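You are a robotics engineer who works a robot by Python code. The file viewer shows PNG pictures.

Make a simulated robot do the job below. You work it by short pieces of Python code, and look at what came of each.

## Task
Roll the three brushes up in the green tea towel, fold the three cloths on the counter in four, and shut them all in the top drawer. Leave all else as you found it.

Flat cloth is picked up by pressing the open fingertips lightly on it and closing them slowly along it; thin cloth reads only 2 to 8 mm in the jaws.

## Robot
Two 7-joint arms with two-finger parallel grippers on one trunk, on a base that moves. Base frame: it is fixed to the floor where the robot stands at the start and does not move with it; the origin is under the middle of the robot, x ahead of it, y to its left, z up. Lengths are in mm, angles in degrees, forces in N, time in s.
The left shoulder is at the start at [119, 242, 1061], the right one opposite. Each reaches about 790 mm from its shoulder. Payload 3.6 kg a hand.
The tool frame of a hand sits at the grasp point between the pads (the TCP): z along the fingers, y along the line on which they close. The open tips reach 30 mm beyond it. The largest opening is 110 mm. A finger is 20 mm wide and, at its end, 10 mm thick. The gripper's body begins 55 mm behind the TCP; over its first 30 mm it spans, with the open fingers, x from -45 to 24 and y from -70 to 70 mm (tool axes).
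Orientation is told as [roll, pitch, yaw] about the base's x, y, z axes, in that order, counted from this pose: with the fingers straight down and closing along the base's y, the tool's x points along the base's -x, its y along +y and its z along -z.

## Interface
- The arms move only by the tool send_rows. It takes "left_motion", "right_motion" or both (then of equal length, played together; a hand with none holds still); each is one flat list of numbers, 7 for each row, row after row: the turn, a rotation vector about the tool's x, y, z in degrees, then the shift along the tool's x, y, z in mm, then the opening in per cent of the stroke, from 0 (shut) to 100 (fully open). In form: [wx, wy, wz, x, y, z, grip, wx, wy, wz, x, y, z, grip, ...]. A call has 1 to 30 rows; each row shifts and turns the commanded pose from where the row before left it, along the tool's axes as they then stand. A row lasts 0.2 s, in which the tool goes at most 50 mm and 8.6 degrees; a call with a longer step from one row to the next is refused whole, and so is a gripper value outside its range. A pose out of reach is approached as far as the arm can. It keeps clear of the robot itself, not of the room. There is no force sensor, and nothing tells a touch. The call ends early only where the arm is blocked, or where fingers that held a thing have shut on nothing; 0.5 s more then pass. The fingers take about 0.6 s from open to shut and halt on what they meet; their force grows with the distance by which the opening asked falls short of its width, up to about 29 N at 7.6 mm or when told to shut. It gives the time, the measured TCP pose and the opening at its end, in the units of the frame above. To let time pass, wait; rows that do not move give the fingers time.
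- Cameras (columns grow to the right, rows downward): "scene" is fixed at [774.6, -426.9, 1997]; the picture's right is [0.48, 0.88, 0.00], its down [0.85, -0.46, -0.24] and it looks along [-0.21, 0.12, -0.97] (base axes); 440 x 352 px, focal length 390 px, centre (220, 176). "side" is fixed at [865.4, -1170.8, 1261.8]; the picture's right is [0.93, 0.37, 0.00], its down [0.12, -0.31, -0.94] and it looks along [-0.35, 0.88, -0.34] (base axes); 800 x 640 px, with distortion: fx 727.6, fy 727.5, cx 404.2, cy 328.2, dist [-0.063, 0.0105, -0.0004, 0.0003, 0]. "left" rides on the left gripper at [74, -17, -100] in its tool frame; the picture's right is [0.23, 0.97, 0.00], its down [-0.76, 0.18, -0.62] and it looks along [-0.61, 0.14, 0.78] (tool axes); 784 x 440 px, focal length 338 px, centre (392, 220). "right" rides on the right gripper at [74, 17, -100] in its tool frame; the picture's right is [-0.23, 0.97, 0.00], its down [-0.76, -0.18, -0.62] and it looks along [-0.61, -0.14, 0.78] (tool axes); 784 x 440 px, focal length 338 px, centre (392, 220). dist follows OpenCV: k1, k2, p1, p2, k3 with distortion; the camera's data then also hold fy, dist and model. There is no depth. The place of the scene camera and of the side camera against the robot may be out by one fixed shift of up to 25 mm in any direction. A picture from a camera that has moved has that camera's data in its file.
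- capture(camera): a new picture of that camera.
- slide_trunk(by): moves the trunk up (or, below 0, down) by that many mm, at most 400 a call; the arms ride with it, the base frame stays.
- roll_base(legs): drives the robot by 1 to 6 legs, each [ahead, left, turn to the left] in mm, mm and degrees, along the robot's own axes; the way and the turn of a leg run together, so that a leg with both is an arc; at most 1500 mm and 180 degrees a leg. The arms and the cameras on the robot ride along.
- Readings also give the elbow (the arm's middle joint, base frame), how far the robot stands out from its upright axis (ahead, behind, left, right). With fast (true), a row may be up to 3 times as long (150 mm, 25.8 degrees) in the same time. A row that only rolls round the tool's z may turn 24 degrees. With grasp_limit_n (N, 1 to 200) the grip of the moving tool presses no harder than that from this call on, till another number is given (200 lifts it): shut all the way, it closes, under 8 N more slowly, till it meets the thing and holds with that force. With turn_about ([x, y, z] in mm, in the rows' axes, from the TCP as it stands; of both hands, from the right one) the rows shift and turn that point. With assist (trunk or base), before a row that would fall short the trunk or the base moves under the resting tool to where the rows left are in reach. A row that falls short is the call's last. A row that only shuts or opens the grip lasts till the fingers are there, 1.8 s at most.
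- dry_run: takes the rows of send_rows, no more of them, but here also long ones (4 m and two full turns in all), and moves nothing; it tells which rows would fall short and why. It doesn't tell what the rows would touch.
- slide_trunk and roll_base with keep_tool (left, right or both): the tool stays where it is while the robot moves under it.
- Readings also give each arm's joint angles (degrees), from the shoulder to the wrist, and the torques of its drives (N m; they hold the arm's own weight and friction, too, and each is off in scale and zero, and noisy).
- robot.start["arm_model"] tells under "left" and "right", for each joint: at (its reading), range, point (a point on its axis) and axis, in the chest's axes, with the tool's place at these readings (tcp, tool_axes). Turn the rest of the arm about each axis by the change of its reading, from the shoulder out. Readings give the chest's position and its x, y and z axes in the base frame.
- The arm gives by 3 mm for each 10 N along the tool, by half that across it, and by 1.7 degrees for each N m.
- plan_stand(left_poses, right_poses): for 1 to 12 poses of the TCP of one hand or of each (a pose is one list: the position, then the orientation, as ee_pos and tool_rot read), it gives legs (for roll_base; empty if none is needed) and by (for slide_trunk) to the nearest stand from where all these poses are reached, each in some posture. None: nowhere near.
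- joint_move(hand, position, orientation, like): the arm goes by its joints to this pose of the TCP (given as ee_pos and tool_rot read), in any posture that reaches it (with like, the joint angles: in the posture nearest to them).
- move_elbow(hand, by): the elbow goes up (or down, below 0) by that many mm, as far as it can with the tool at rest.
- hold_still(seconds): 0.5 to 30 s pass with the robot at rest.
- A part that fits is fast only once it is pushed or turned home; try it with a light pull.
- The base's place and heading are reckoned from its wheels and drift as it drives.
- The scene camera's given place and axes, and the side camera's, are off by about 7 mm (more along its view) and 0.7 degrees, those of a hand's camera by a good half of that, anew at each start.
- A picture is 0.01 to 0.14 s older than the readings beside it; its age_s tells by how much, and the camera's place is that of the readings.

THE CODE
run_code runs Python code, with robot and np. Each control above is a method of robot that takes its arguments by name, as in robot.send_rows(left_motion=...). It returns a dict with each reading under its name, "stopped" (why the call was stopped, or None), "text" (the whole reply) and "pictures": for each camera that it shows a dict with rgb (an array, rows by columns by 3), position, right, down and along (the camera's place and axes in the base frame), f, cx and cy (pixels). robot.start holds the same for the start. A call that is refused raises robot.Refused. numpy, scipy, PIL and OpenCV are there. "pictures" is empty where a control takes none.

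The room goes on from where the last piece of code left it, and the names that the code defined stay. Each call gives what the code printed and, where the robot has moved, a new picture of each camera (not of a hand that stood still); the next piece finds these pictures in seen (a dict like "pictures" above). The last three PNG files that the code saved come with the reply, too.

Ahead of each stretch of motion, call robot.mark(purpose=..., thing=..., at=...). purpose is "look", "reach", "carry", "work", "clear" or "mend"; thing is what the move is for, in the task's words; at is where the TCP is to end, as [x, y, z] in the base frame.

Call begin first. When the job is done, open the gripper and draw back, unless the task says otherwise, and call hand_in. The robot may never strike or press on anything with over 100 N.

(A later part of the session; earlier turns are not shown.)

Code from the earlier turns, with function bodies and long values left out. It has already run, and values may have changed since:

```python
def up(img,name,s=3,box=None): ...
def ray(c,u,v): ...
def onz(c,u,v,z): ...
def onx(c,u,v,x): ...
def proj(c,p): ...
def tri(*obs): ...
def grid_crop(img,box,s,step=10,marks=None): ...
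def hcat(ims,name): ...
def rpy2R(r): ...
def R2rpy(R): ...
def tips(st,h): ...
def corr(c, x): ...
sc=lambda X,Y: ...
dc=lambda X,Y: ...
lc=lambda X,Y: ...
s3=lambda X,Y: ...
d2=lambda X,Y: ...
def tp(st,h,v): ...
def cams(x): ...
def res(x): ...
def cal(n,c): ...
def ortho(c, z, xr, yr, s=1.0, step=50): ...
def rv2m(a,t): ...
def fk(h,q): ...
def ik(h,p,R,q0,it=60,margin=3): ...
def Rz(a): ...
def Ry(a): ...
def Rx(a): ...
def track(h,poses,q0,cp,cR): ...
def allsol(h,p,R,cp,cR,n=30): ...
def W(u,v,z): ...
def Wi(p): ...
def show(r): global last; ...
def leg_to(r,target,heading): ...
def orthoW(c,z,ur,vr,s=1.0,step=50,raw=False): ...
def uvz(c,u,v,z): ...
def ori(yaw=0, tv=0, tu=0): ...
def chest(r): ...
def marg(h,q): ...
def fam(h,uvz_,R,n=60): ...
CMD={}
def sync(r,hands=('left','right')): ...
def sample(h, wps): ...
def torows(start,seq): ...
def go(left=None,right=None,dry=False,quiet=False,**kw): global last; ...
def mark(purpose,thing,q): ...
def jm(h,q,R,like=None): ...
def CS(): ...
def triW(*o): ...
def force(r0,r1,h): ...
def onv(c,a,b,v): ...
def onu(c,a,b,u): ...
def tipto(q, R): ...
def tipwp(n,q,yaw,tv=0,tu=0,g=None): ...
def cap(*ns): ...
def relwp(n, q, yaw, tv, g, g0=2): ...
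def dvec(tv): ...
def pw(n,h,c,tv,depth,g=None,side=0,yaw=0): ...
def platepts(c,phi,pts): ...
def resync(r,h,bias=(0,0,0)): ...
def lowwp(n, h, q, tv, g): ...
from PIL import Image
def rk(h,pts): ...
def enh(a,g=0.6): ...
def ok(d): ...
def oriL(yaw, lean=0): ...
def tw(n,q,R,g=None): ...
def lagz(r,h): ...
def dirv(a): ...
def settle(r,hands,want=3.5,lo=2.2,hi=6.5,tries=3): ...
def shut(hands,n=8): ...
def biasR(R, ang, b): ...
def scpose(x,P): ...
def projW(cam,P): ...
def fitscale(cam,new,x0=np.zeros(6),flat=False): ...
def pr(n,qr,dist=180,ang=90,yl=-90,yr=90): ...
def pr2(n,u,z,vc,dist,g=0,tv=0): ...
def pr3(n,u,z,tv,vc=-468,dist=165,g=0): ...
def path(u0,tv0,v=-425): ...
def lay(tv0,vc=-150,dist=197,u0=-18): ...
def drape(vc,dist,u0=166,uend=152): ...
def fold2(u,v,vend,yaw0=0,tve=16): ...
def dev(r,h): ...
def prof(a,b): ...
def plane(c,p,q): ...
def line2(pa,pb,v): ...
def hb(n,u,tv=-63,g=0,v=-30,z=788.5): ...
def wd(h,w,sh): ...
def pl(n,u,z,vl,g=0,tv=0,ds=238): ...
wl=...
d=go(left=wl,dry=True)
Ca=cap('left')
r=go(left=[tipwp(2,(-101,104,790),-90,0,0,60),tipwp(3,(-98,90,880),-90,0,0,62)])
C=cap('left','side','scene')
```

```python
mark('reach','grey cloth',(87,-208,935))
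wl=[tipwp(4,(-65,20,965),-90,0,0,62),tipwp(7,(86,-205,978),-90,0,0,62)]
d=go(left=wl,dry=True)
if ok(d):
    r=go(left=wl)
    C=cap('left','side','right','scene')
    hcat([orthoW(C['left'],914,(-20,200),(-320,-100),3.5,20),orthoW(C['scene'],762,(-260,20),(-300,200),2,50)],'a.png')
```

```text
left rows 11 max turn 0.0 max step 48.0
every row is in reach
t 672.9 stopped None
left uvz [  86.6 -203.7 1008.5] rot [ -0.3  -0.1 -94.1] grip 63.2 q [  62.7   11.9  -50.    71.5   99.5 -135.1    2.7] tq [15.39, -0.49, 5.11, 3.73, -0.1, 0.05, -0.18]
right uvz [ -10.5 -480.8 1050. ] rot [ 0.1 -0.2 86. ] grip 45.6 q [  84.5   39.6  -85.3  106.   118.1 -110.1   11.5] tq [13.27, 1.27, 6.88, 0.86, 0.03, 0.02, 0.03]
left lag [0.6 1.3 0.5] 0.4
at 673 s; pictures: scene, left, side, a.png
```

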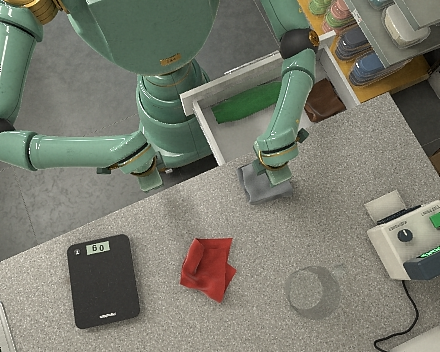

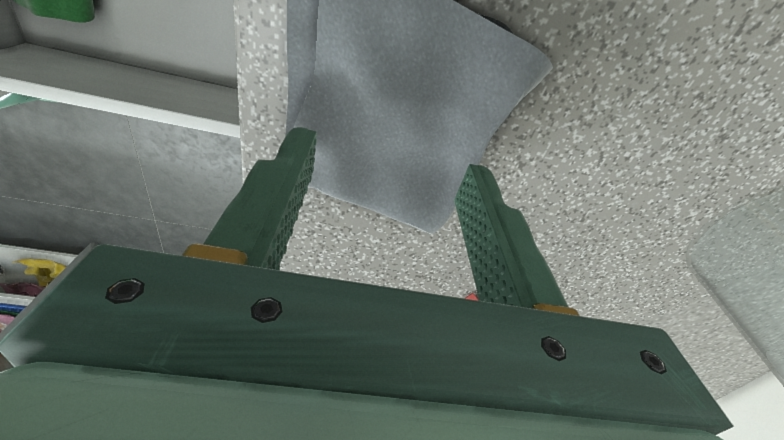

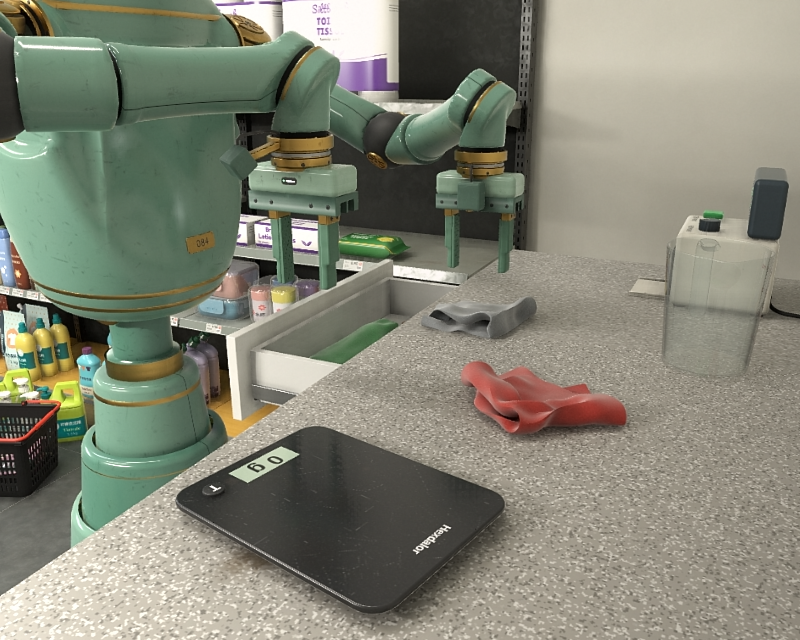

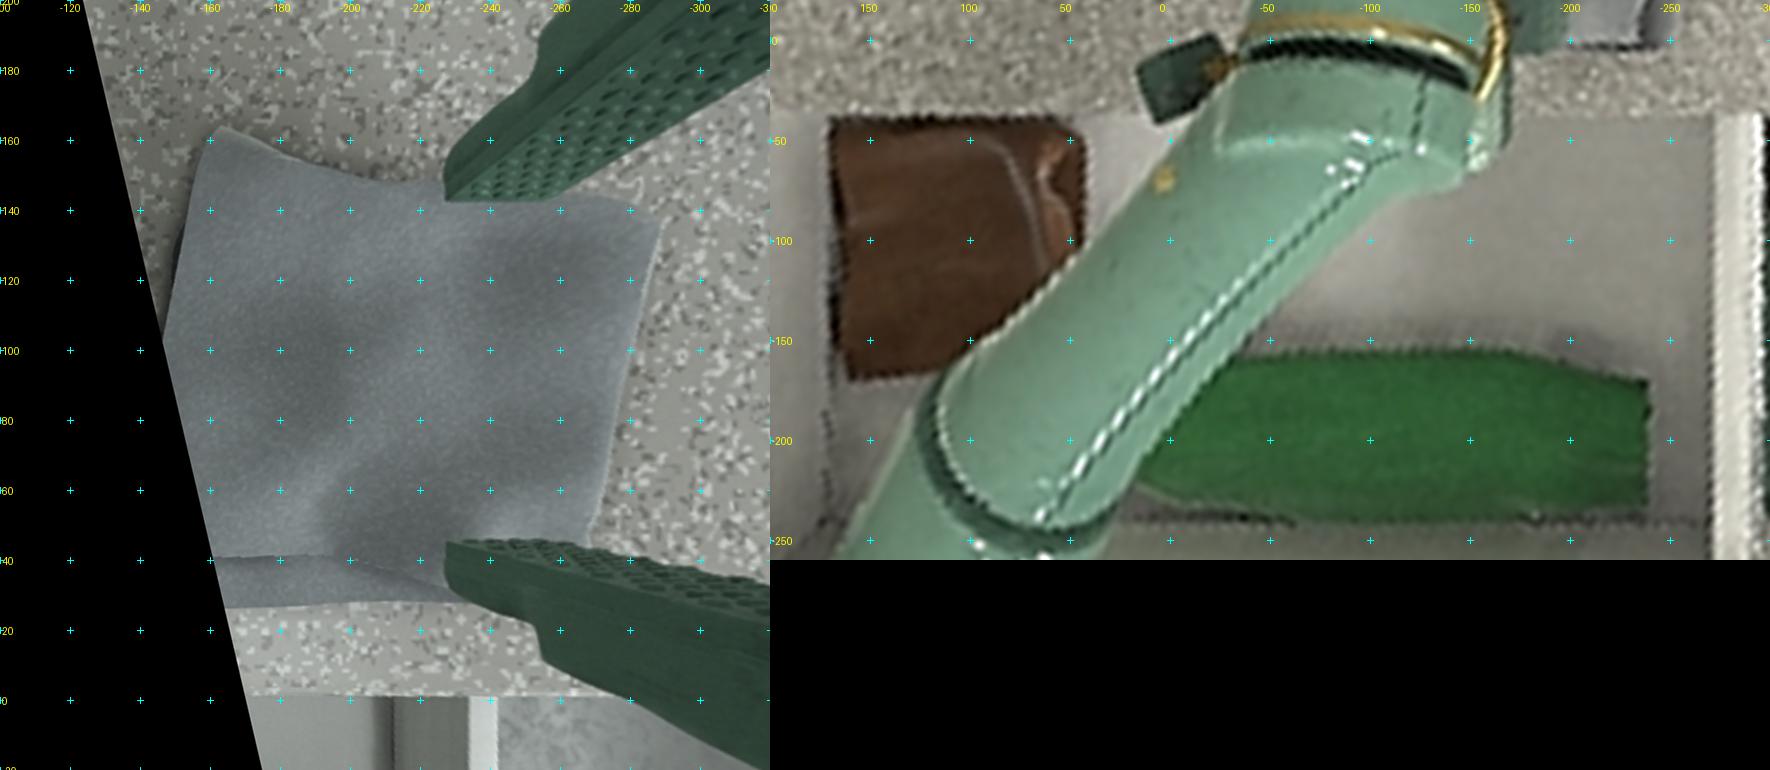

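```python
RL=biasR(ori(-90),0,0.5)
r=go(left=[tw(2,(86,-212,940),RL,60),tw(2,(86,-212,903),RL,60)])
print(dev(r,'left').round(2).tolist())
C=cap('left','side')
hcat([Image.fromarray(enh(C['left']['rgb'],0.7)),grid_crop(enh(C['side']['rgb'],0.7),(400,260,560,360),5,50)],'a.png')
```

```text
t 674.1 stopped None
left uvz [  87.3 -210.6  938.2] rot [ -0.4  -0.1 -94.2] grip 59.9 q [  57.4    8.6  -50.2   63.3   84.6 -121.   -10.4] tq [9.63, -2.14, 1.74, 1.2, 0.48, 0.33, -0.12]
right uvz [ -11.6 -481.  1050.5] rot [ 0.  -0.2 86. ] grip 45.6 q [  84.5   39.7  -85.3  106.   118.1 -110.1   11.5] tq [13.31, 0.73, 6.91, 0.86, -0.07, 0.14, -0.01]
left lag [1.  1.4 5.2] 0.2
[-0.1, -0.1, 0.08]
at 674 s; pictures: scene, left, side, a.png
```

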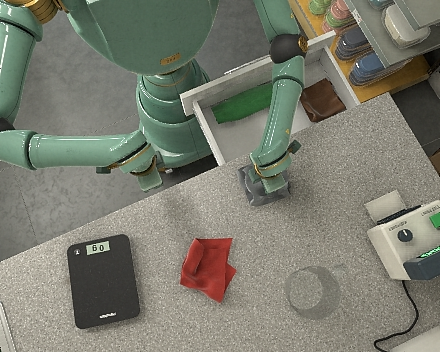

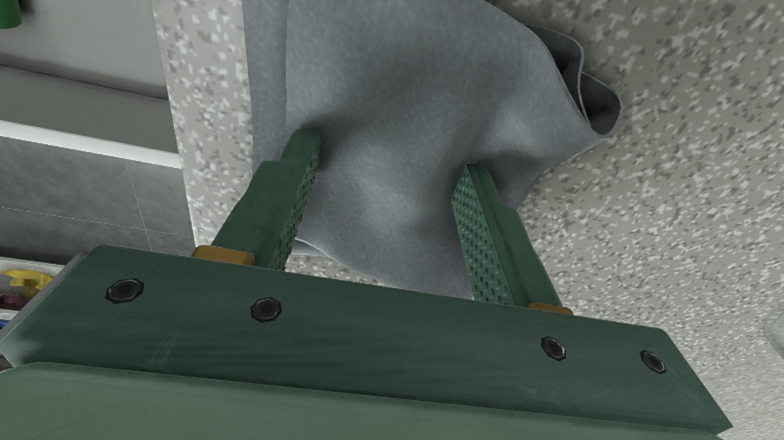

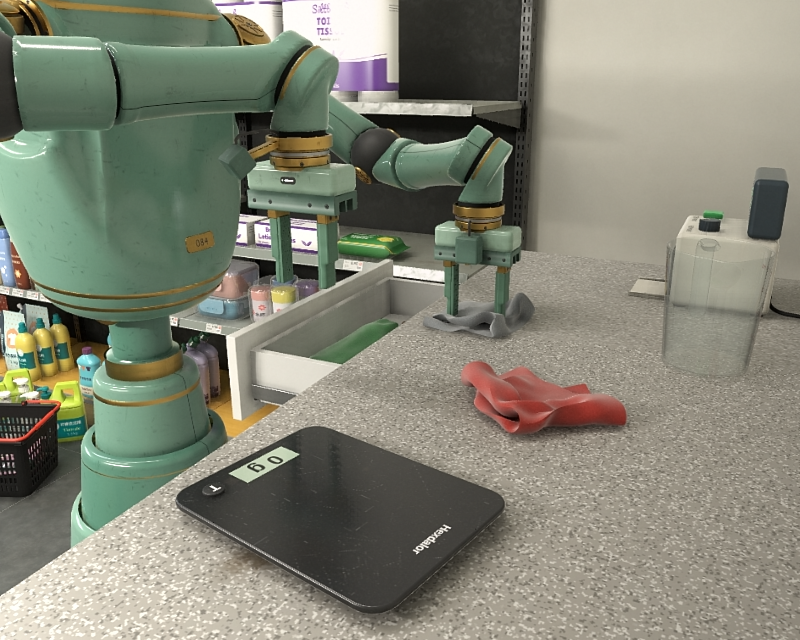

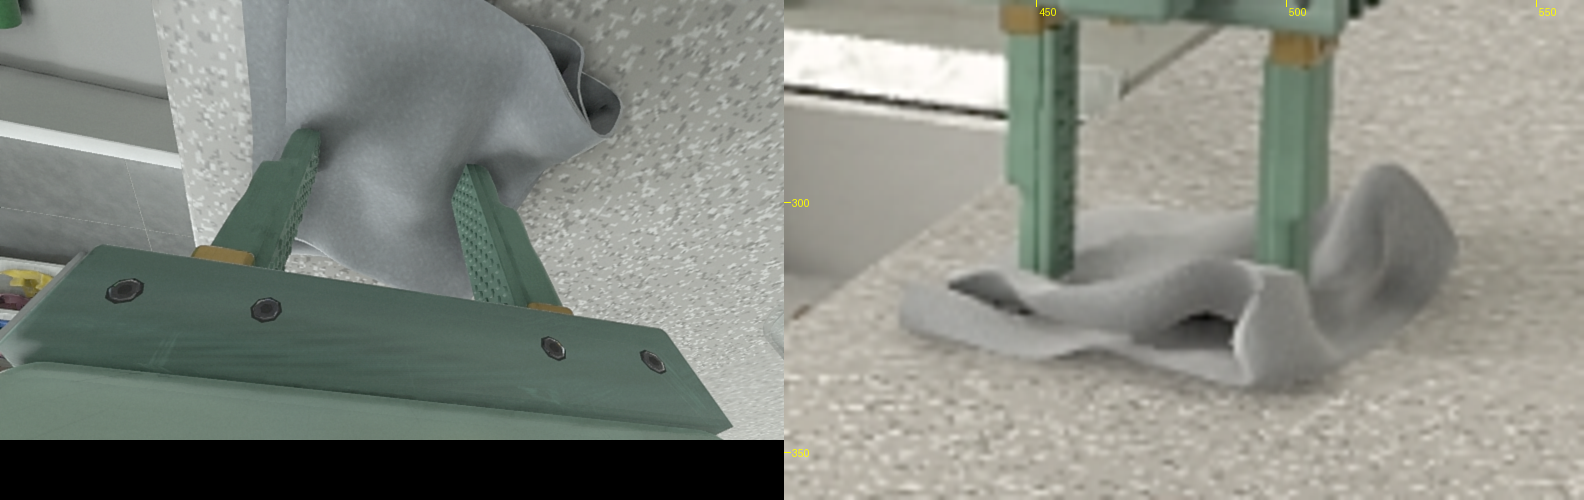

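```python
r=go(left=[(10,None,None,0),(2,None,None,0)])
Ca=cap('left','side')
if r['left_grip_width']>6:
    mark('carry','grey cloth',(-85,-42,790))
    r=go(left=[tipwp(2,(86,-212,912),-90,0,0,0),tipwp(2,(86,-212,936),-90,0,0,0)])
C=cap('left','side')
hcat([Image.fromarray(enh(Ca['left']['rgb'],0.7)),grid_crop(enh(Ca['side']['rgb'],0.7),(400,260,560,360),5,50)],'a.png')
hcat([Image.fromarray(enh(C['left']['rgb'],0.7)),grid_crop(enh(C['side']['rgb'],0.7),(400,260,560,360),5,50)],'b.png')
```

```text
t 681.7 stopped None
left uvz [  88.2 -211.2  938. ] rot [ -0.4  -0.2 -94.1] grip 7.8 q [  57.5    8.5  -50.2   63.3   84.6 -120.9  -10.4] tq [9.51, -0.69, 1.9, 1.73, 0.18, 0.06, -0.18]
right uvz [ -11.1 -481.1 1050.2] rot [ 0.1 -0.2 85.9] grip 45.6 q [  84.5   39.7  -85.3  106.   118.1 -110.1   11.5] tq [13.81, 0.81, 6.96, 0.91, 0.04, 0.02, -0.02]
left lag [1.9 0.8 5. ] 0.3
t 683.0 stopped None
left uvz [  86.3 -210.4  965.8] rot [  0.   -0.1 -94.1] grip 7.6 q [  58.2    9.4  -48.4   67.9   88.9 -128.    -4.6] tq [15.91, -1.27, 4.66, 3.29, 0.04, -0.09, -0.16]
right uvz [ -10.2 -480.9 1050.1] rot [ 0.1 -0.2 85.9] grip 45.6 q [  84.4   39.6  -85.3  106.   118.  -110.1   11.5] tq [13.73, 0.48, 7.03, 0.77, 0.06, 0.01, 0.05]
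left lag [ 0.3  1.6 -0.2] 0.2
at 683 s; pictures: scene, left, side, a.png, b.png
```

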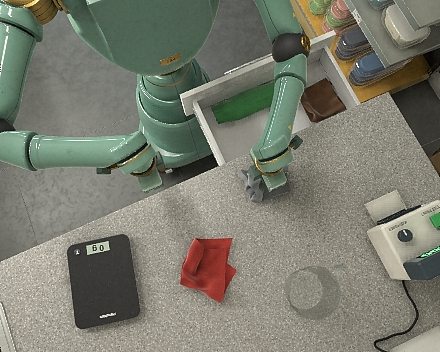

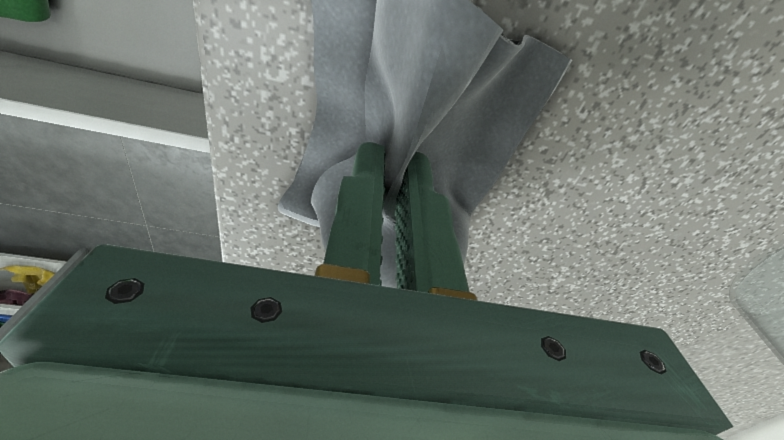

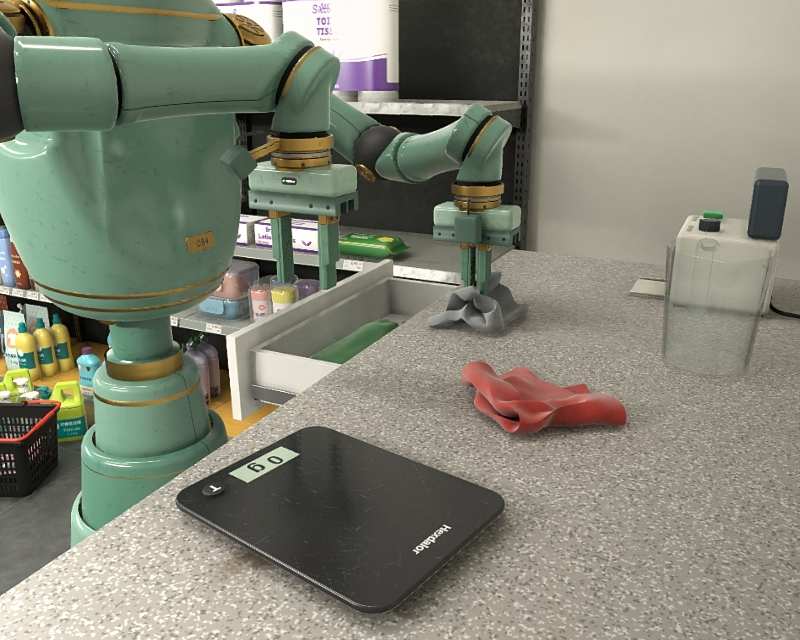

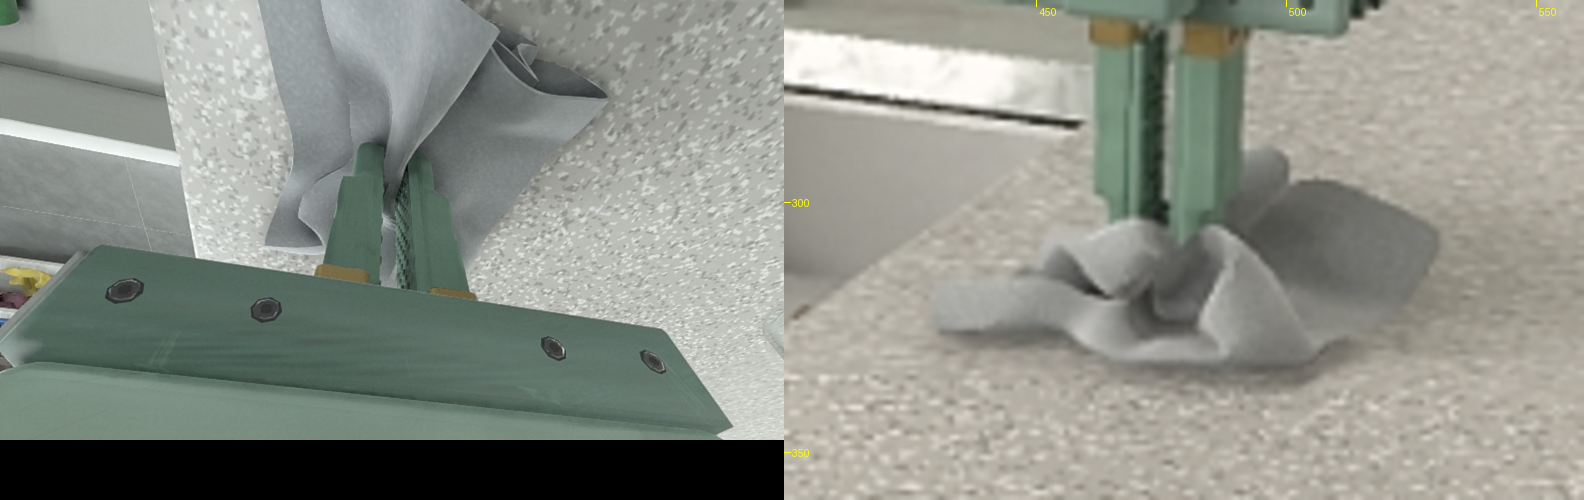

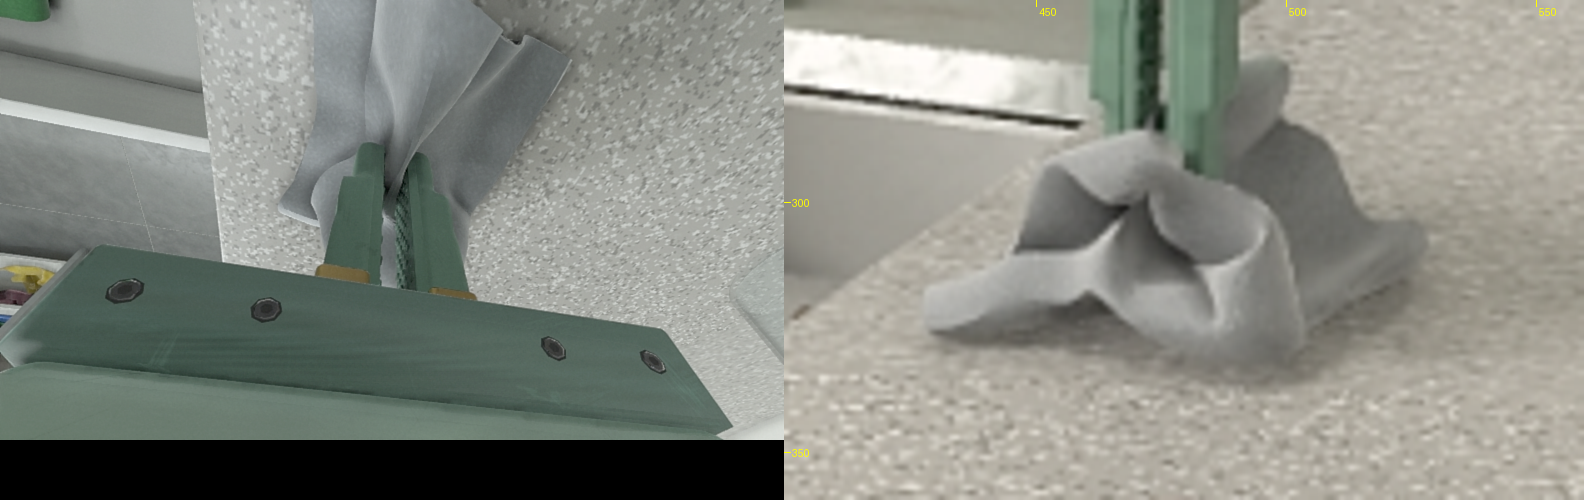

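```python
c=cap('scene','side','left','right')
Image.fromarray(c['side']['rgb']).save('a.png')
hcat([Image.fromarray(c['left']['rgb']),Image.fromarray(c['right']['rgb'])],'b.png')
orthoW(c['scene'],905,(-400,450),(-700,300),s=1.0).save('c.png')
```

```text
at 683 s; pictures: a.png, b.png, c.png
```

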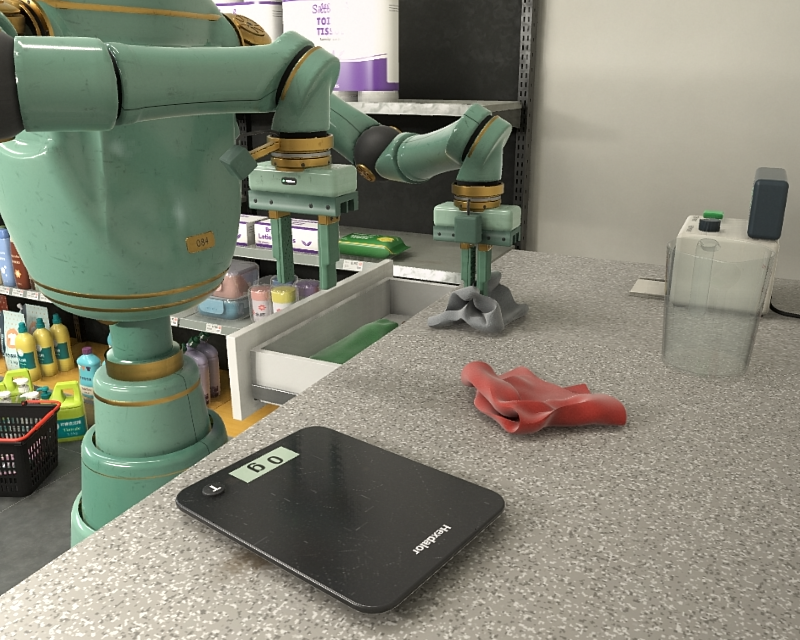

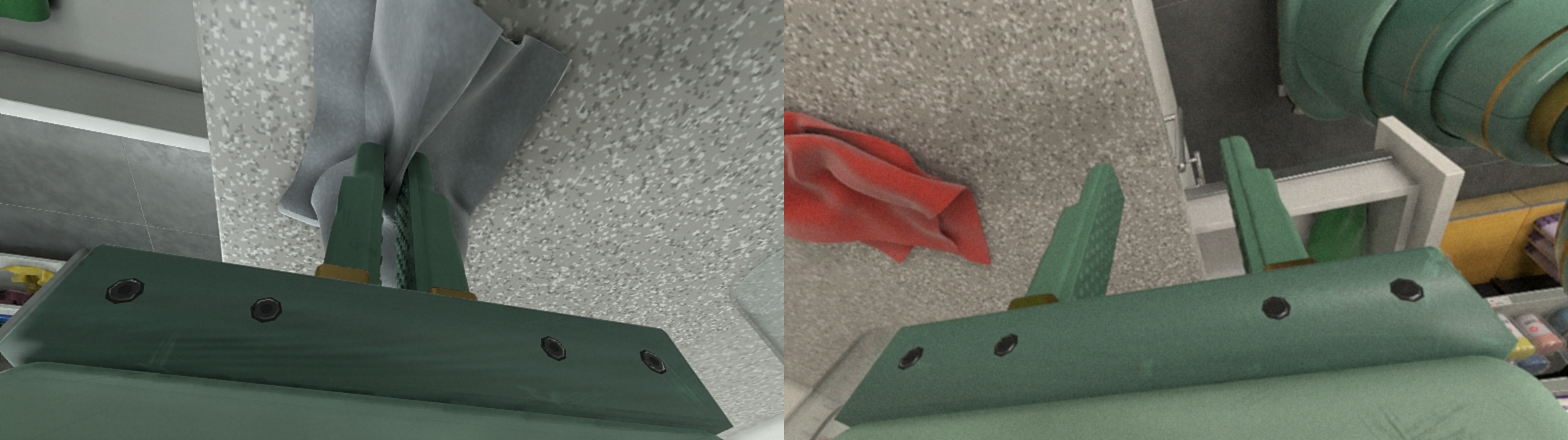

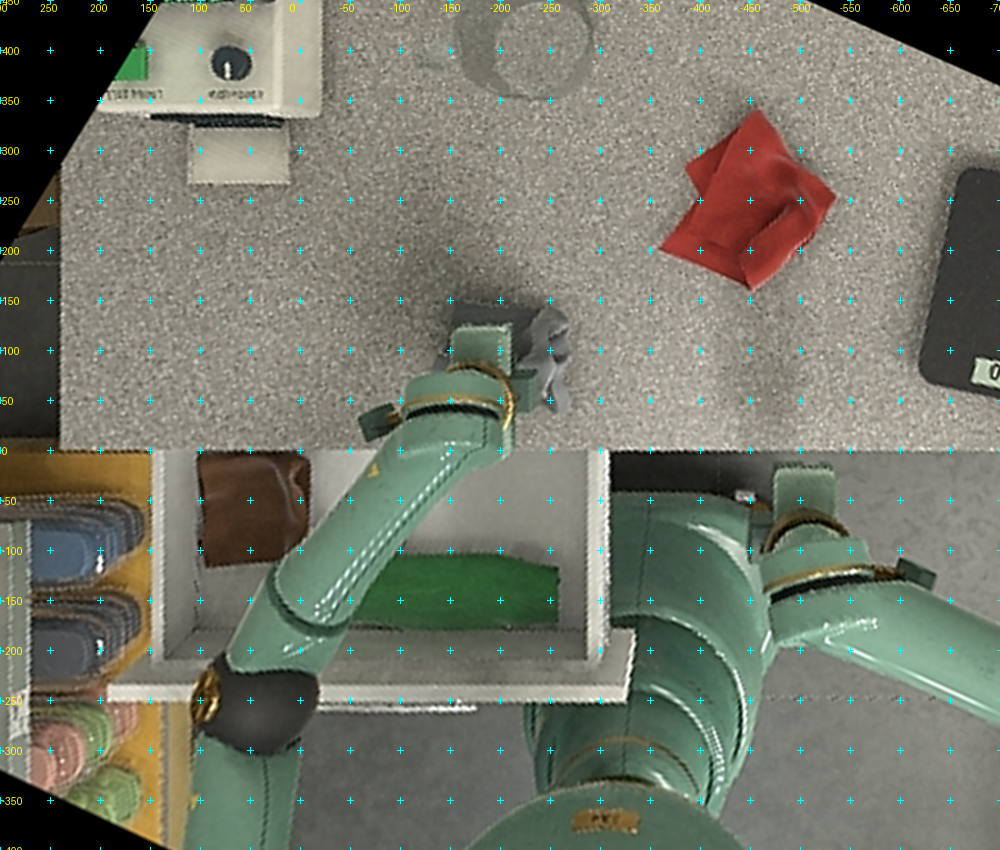

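```python
mark('carry','grey cloth',(80,-205,996))
r=go(left=[tipwp(4,(80,-205,966),-90,0,0,0)])
c=cap('side','left')
hcat([grid_crop(enh(c['side']['rgb'],0.8),(400,210,570,360),5),Image.fromarray(c['left']['rgb'])],'a.png')
```

```text
t 684.3 stopped None
left uvz [  80.8 -203.5  996.8] rot [  0.   -0.1 -94.1] grip 7.6 q [  60.1   11.9  -48.8   73.2   97.  -134.8    2.5] tq [15.91, -0.18, 4.43, 3.77, 0.1, -0.11, -0.14]
right uvz [ -10.3 -480.9 1050.1] rot [ 0.1 -0.2 85.9] grip 45.6 q [  84.4   39.6  -85.3  106.   118.  -110.1   11.5] tq [13.73, 0.85, 6.89, 0.98, 0.05, -0.01, 0.05]
left lag [0.8 1.5 0.8] 0.2
at 684 s; pictures: scene, left, side, a.png
```

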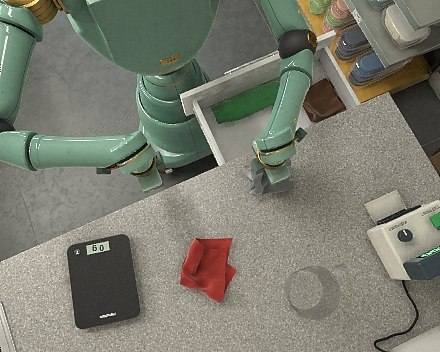

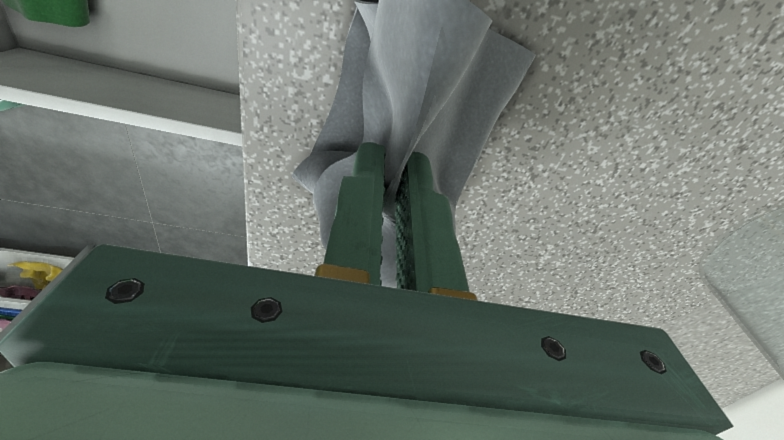

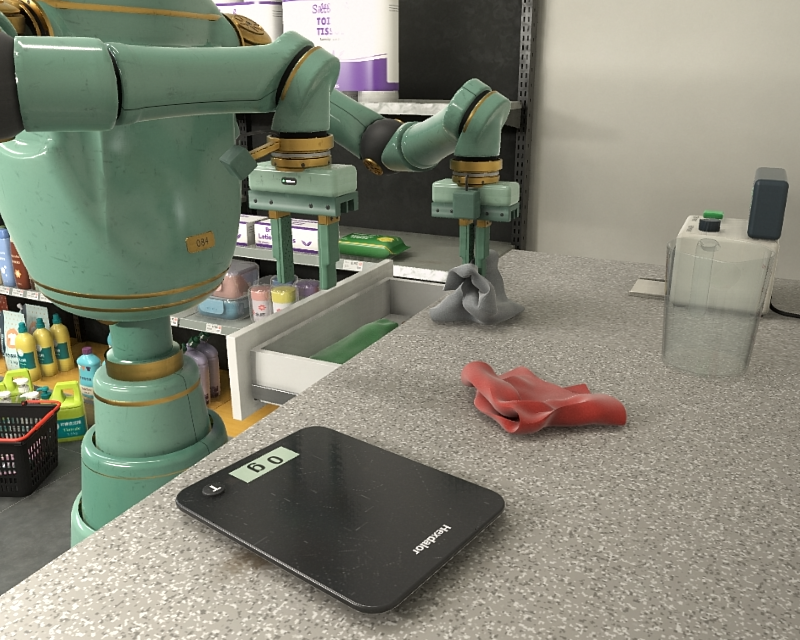

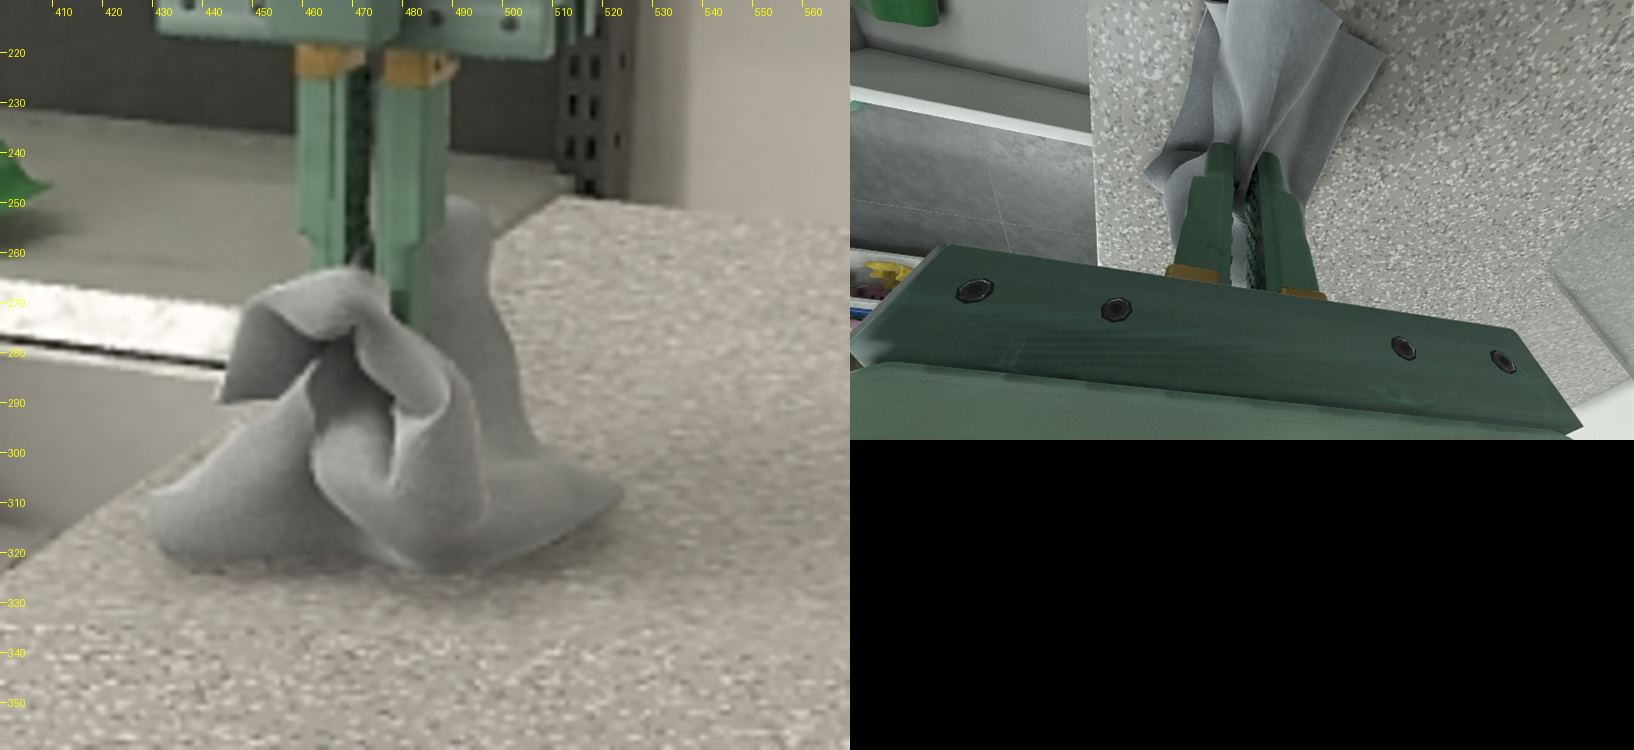

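```python
mark('mend','grey cloth',(87,-212,935))
r=go(left=[tipwp(3,(88,-212,935),-90,0,0,0),tipwp(3,(90,-212,912),-90,0,0,0),tipwp(1,(88,-212,905),-90,0,0,0)])
print(dev(r,'left').round(2).tolist())
C=cap('left','side')
hcat([Image.fromarray(enh(C['left']['rgb'],0.7)),grid_crop(enh(C['side']['rgb'],0.7),(400,260,560,360),5,50)],'a.png')
```

```text
t 686.2 stopped None
left uvz [  89.  -211.4  938.8] rot [  0.3  -0.2 -94.1] grip 7.6 q [  56.7    8.4  -49.    64.1   83.2 -121.2  -10.5] tq [11.34, -0.38, 2.54, 1.54, -0.11, -0.09, -0.07]
right uvz [ -10.9 -481.2 1050. ] rot [ 0.1 -0.2 85.9] grip 45.6 q [  84.4   39.6  -85.3  105.9  118.  -110.    11.5] tq [14.16, 0.73, 6.93, 0.94, 0.05, -0.03, -0.01]
left lag [1.  0.6 3.8] 0.4
[-0.2, -0.3, 0.18]
at 686 s; pictures: scene, left, side, a.png
```

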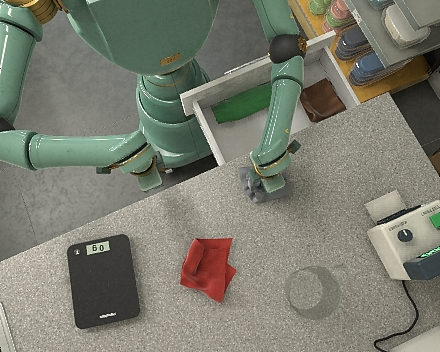

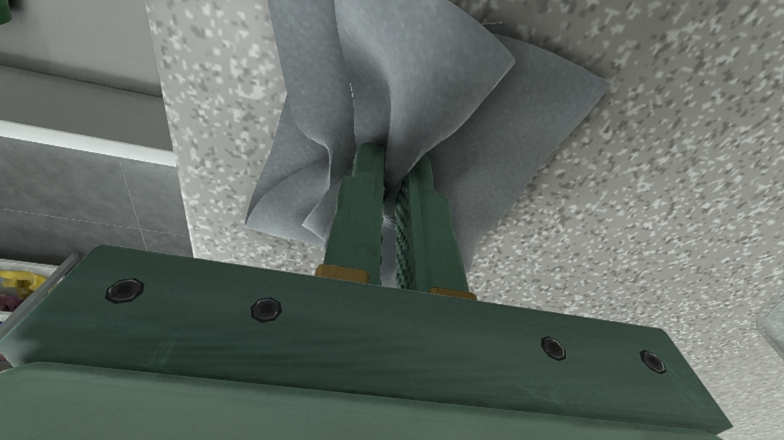

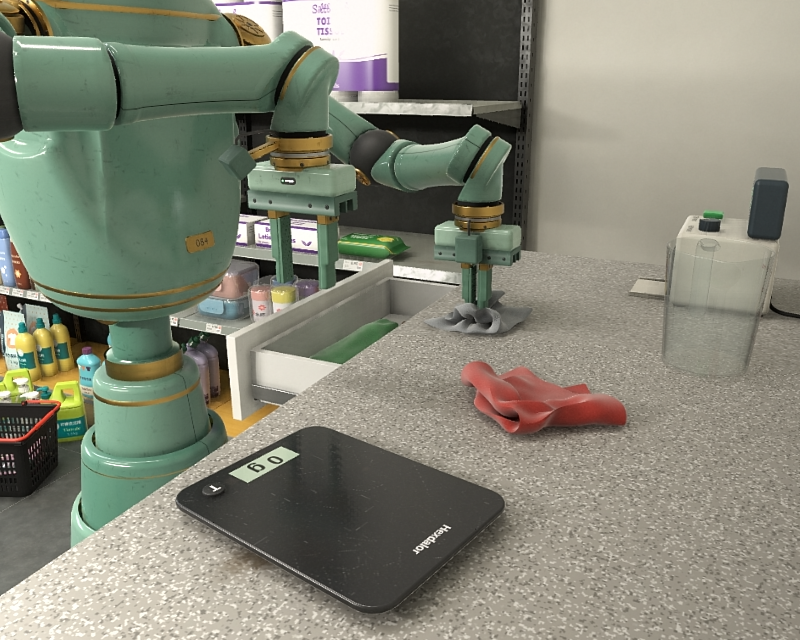

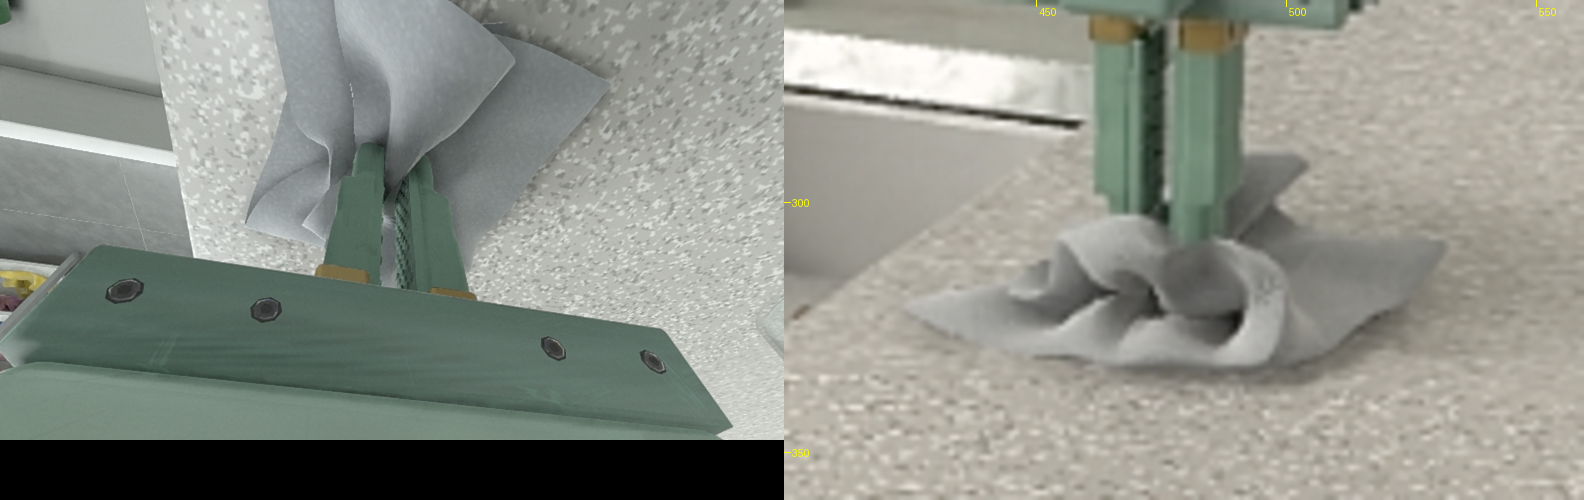

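```python
r=go(left=[tipwp(4,(88,-212,904),-90,0,0,32),tipwp(4,(88,-212,903.5),-90,0,0,62),(1,None,None,62)])
print(dev(r,'left').round(2).tolist())
C=cap('left','side')
hcat([Image.fromarray(enh(C['left']['rgb'],0.7)),grid_crop(enh(C['side']['rgb'],0.7),(400,260,560,360),5,50)],'a.png')
```

```text
t 689.7 stopped None
left uvz [  89.6 -211.6  938.2] rot [ -0.3   0.  -93.9] grip 61.3 q [  57.1    8.   -49.    62.9   83.4 -121.3  -10.6] tq [10.49, -1.02, 2.3, 1.84, -0.05, 0.16, -0.13]
right uvz [ -10.9 -481.2 1050.3] rot [ 0.1 -0.2 85.9] grip 45.6 q [  84.4   39.6  -85.3  106.   118.  -110.1   11.5] tq [13.93, 0.97, 7.04, 1.14, 0.04, 0.05, 0.0]
left lag [1.6 0.4 4.7] 0.5
[-0.0, 0.3, 0.38]
at 690 s; pictures: scene, left, side, a.png
```

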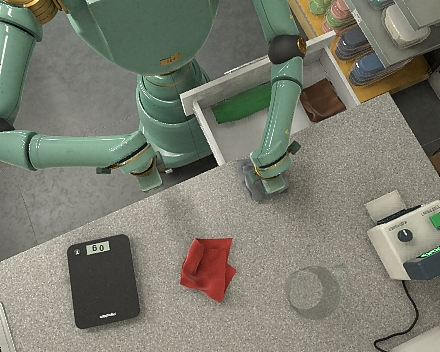

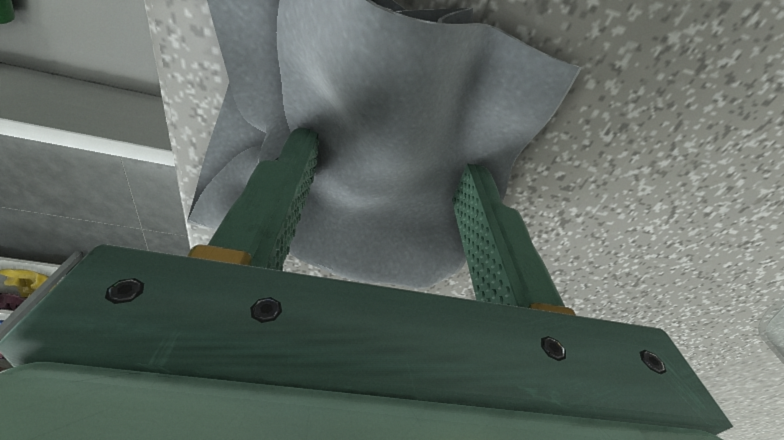

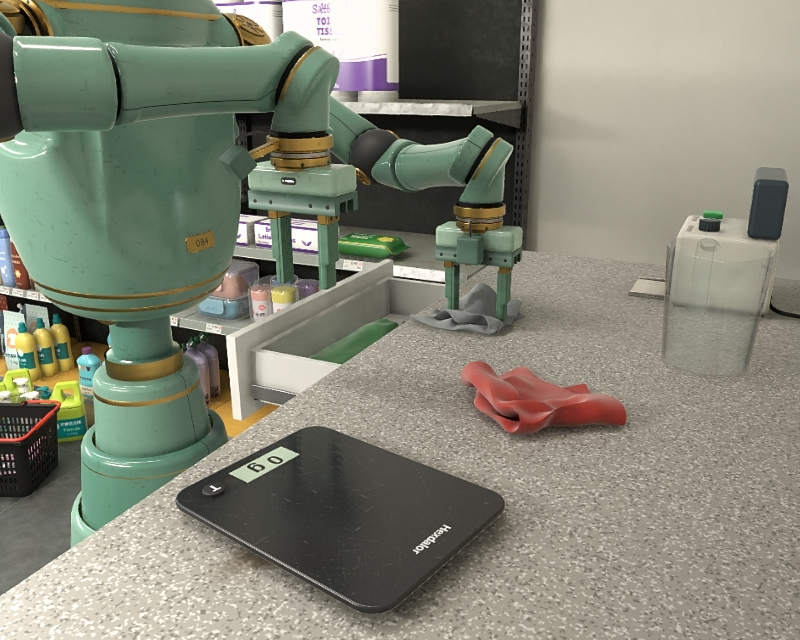

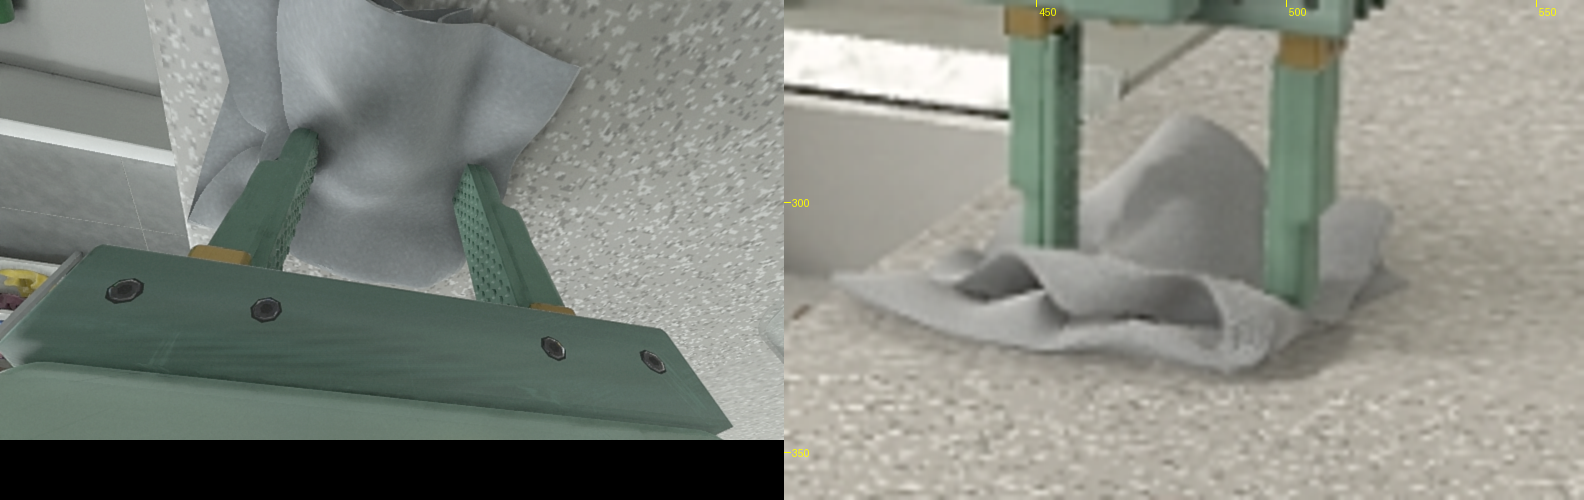

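```python
mark('reach','grey cloth',(105,-205,1000))
wl=[tipwp(3,(88,-212,955),-90,0,0,62),tipwp(2,(88,-212,985),-80,0,0,62)]
d=go(left=wl+[tipwp(10,(105,-205,985),0,0,0,62),tipwp(3,(105,-205,903),0,0,0,62)],dry=True)
r=go(left=wl)
C=cap('left','side','scene')
hcat([orthoW(C['left'],914,(-30,190),(-320,-100),3.5,20),grid_crop(enh(C['side']['rgb'],0.7),(400,260,560,360),5,50)],'a.png')
```

```text
left rows 18 max turn 8.0 max step 35.8
every row is in reach
t 691.2 stopped None
left uvz [  89.2 -210.2 1015.6] rot [  0.1  -0.3 -83.9] grip 61.6 q [  63.2   10.8  -49.4   70.9   99.4 -135.9   13.6] tq [15.73, -1.22, 4.78, 3.12, 0.12, 0.0, -0.16]
right uvz [ -10.4 -481.  1050.2] rot [ 0.1 -0.2 85.9] grip 45.6 q [  84.4   39.6  -85.3  106.   118.  -110.1   11.5] tq [13.67, 1.05, 6.91, 0.95, 0.02, 0.05, 0.01]
left lag [1.2 1.8 0.6] 0.5
at 691 s; pictures: scene, left, side, a.png
```

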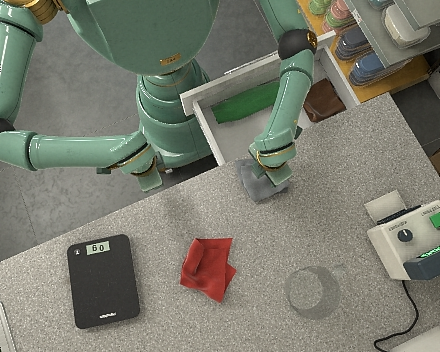

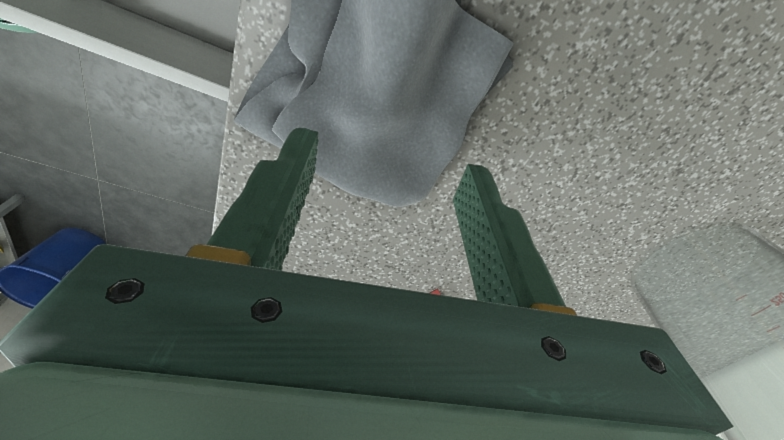

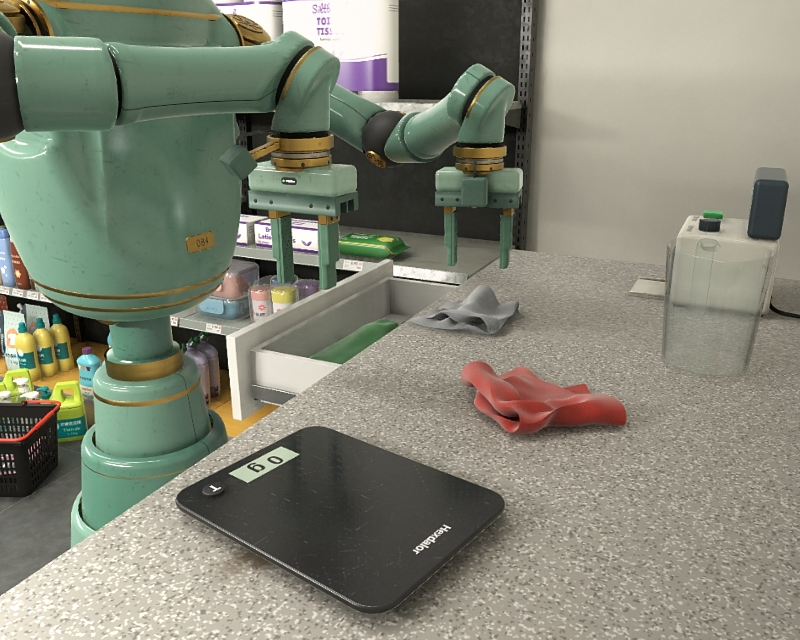

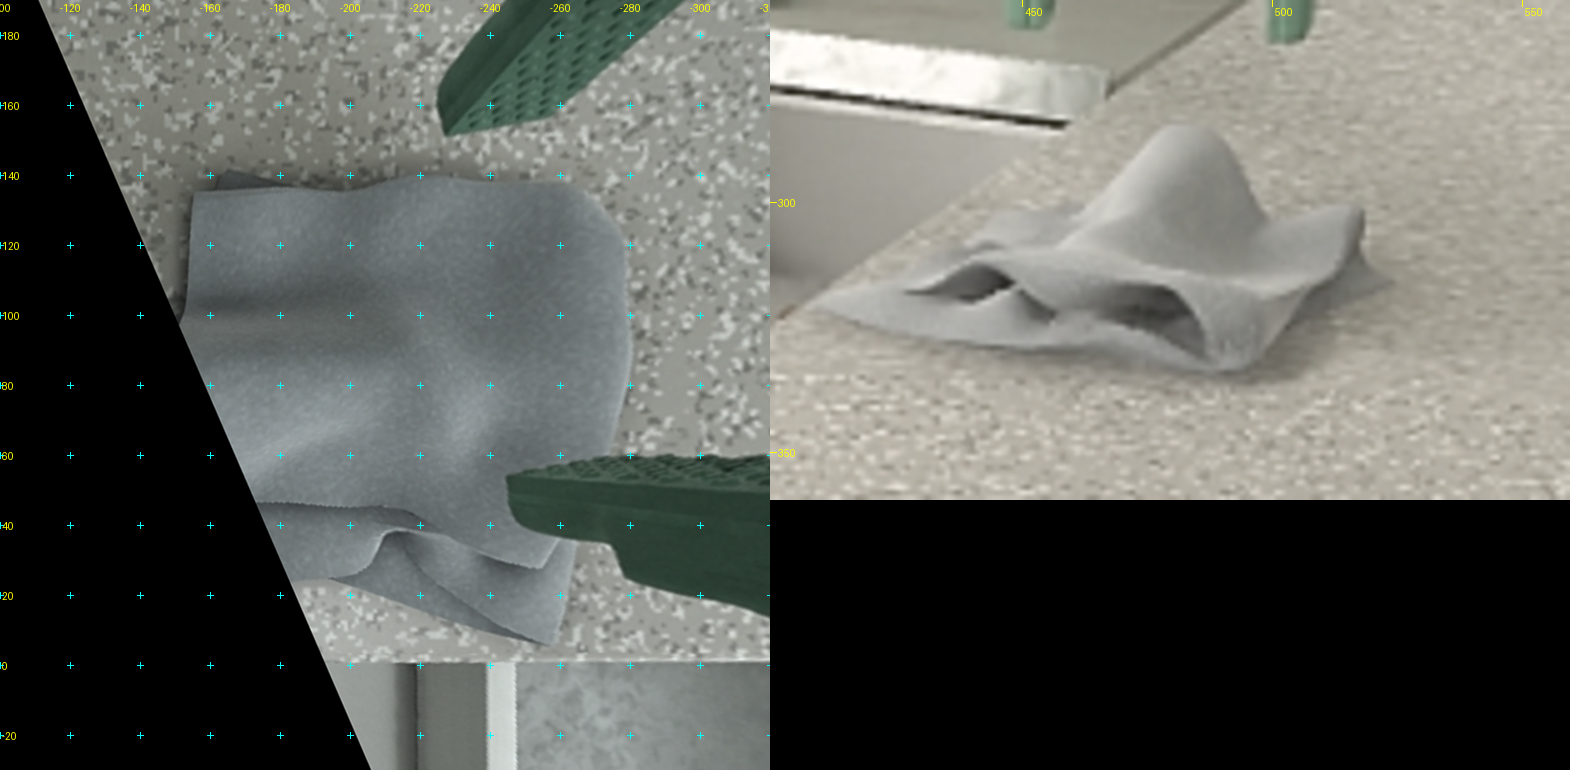

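```python
mark('reach','grey cloth',(91,-218,933))
RL=biasR(ori(-90),0,0.6)
r=go(left=[tw(3,(91,-218,935),RL,64),tw(2,(91,-218,902),RL,64)])
print(dev(r,'left').round(2).tolist())
C=cap('left','side')
hcat([Image.fromarray(enh(C['left']['rgb'],0.7)),grid_crop(enh(C['side']['rgb'],0.7),(400,260,560,360),5,50)],'a.png')
```

```text
t 692.8 stopped None
left uvz [  92.8 -217.3  937.1] rot [ -1.2  -0.3 -94.1] grip 63.7 q [  57.8    5.9  -48.    59.4   82.6 -121.2  -12.2] tq [10.1, -1.44, 1.47, 1.43, -0.16, 0.28, -0.11]
right uvz [ -11.3 -480.9 1050.3] rot [ 0.1 -0.2 85.9] grip 45.6 q [  84.4   39.6  -85.3  105.9  118.  -110.    11.5] tq [13.85, 1.0, 6.87, 0.85, 0.09, -0.05, 0.04]
left lag [1.5 0.7 5.1] 0.7
[-0.3, 0.6, 0.18]
at 693 s; pictures: scene, left, side, a.png
```

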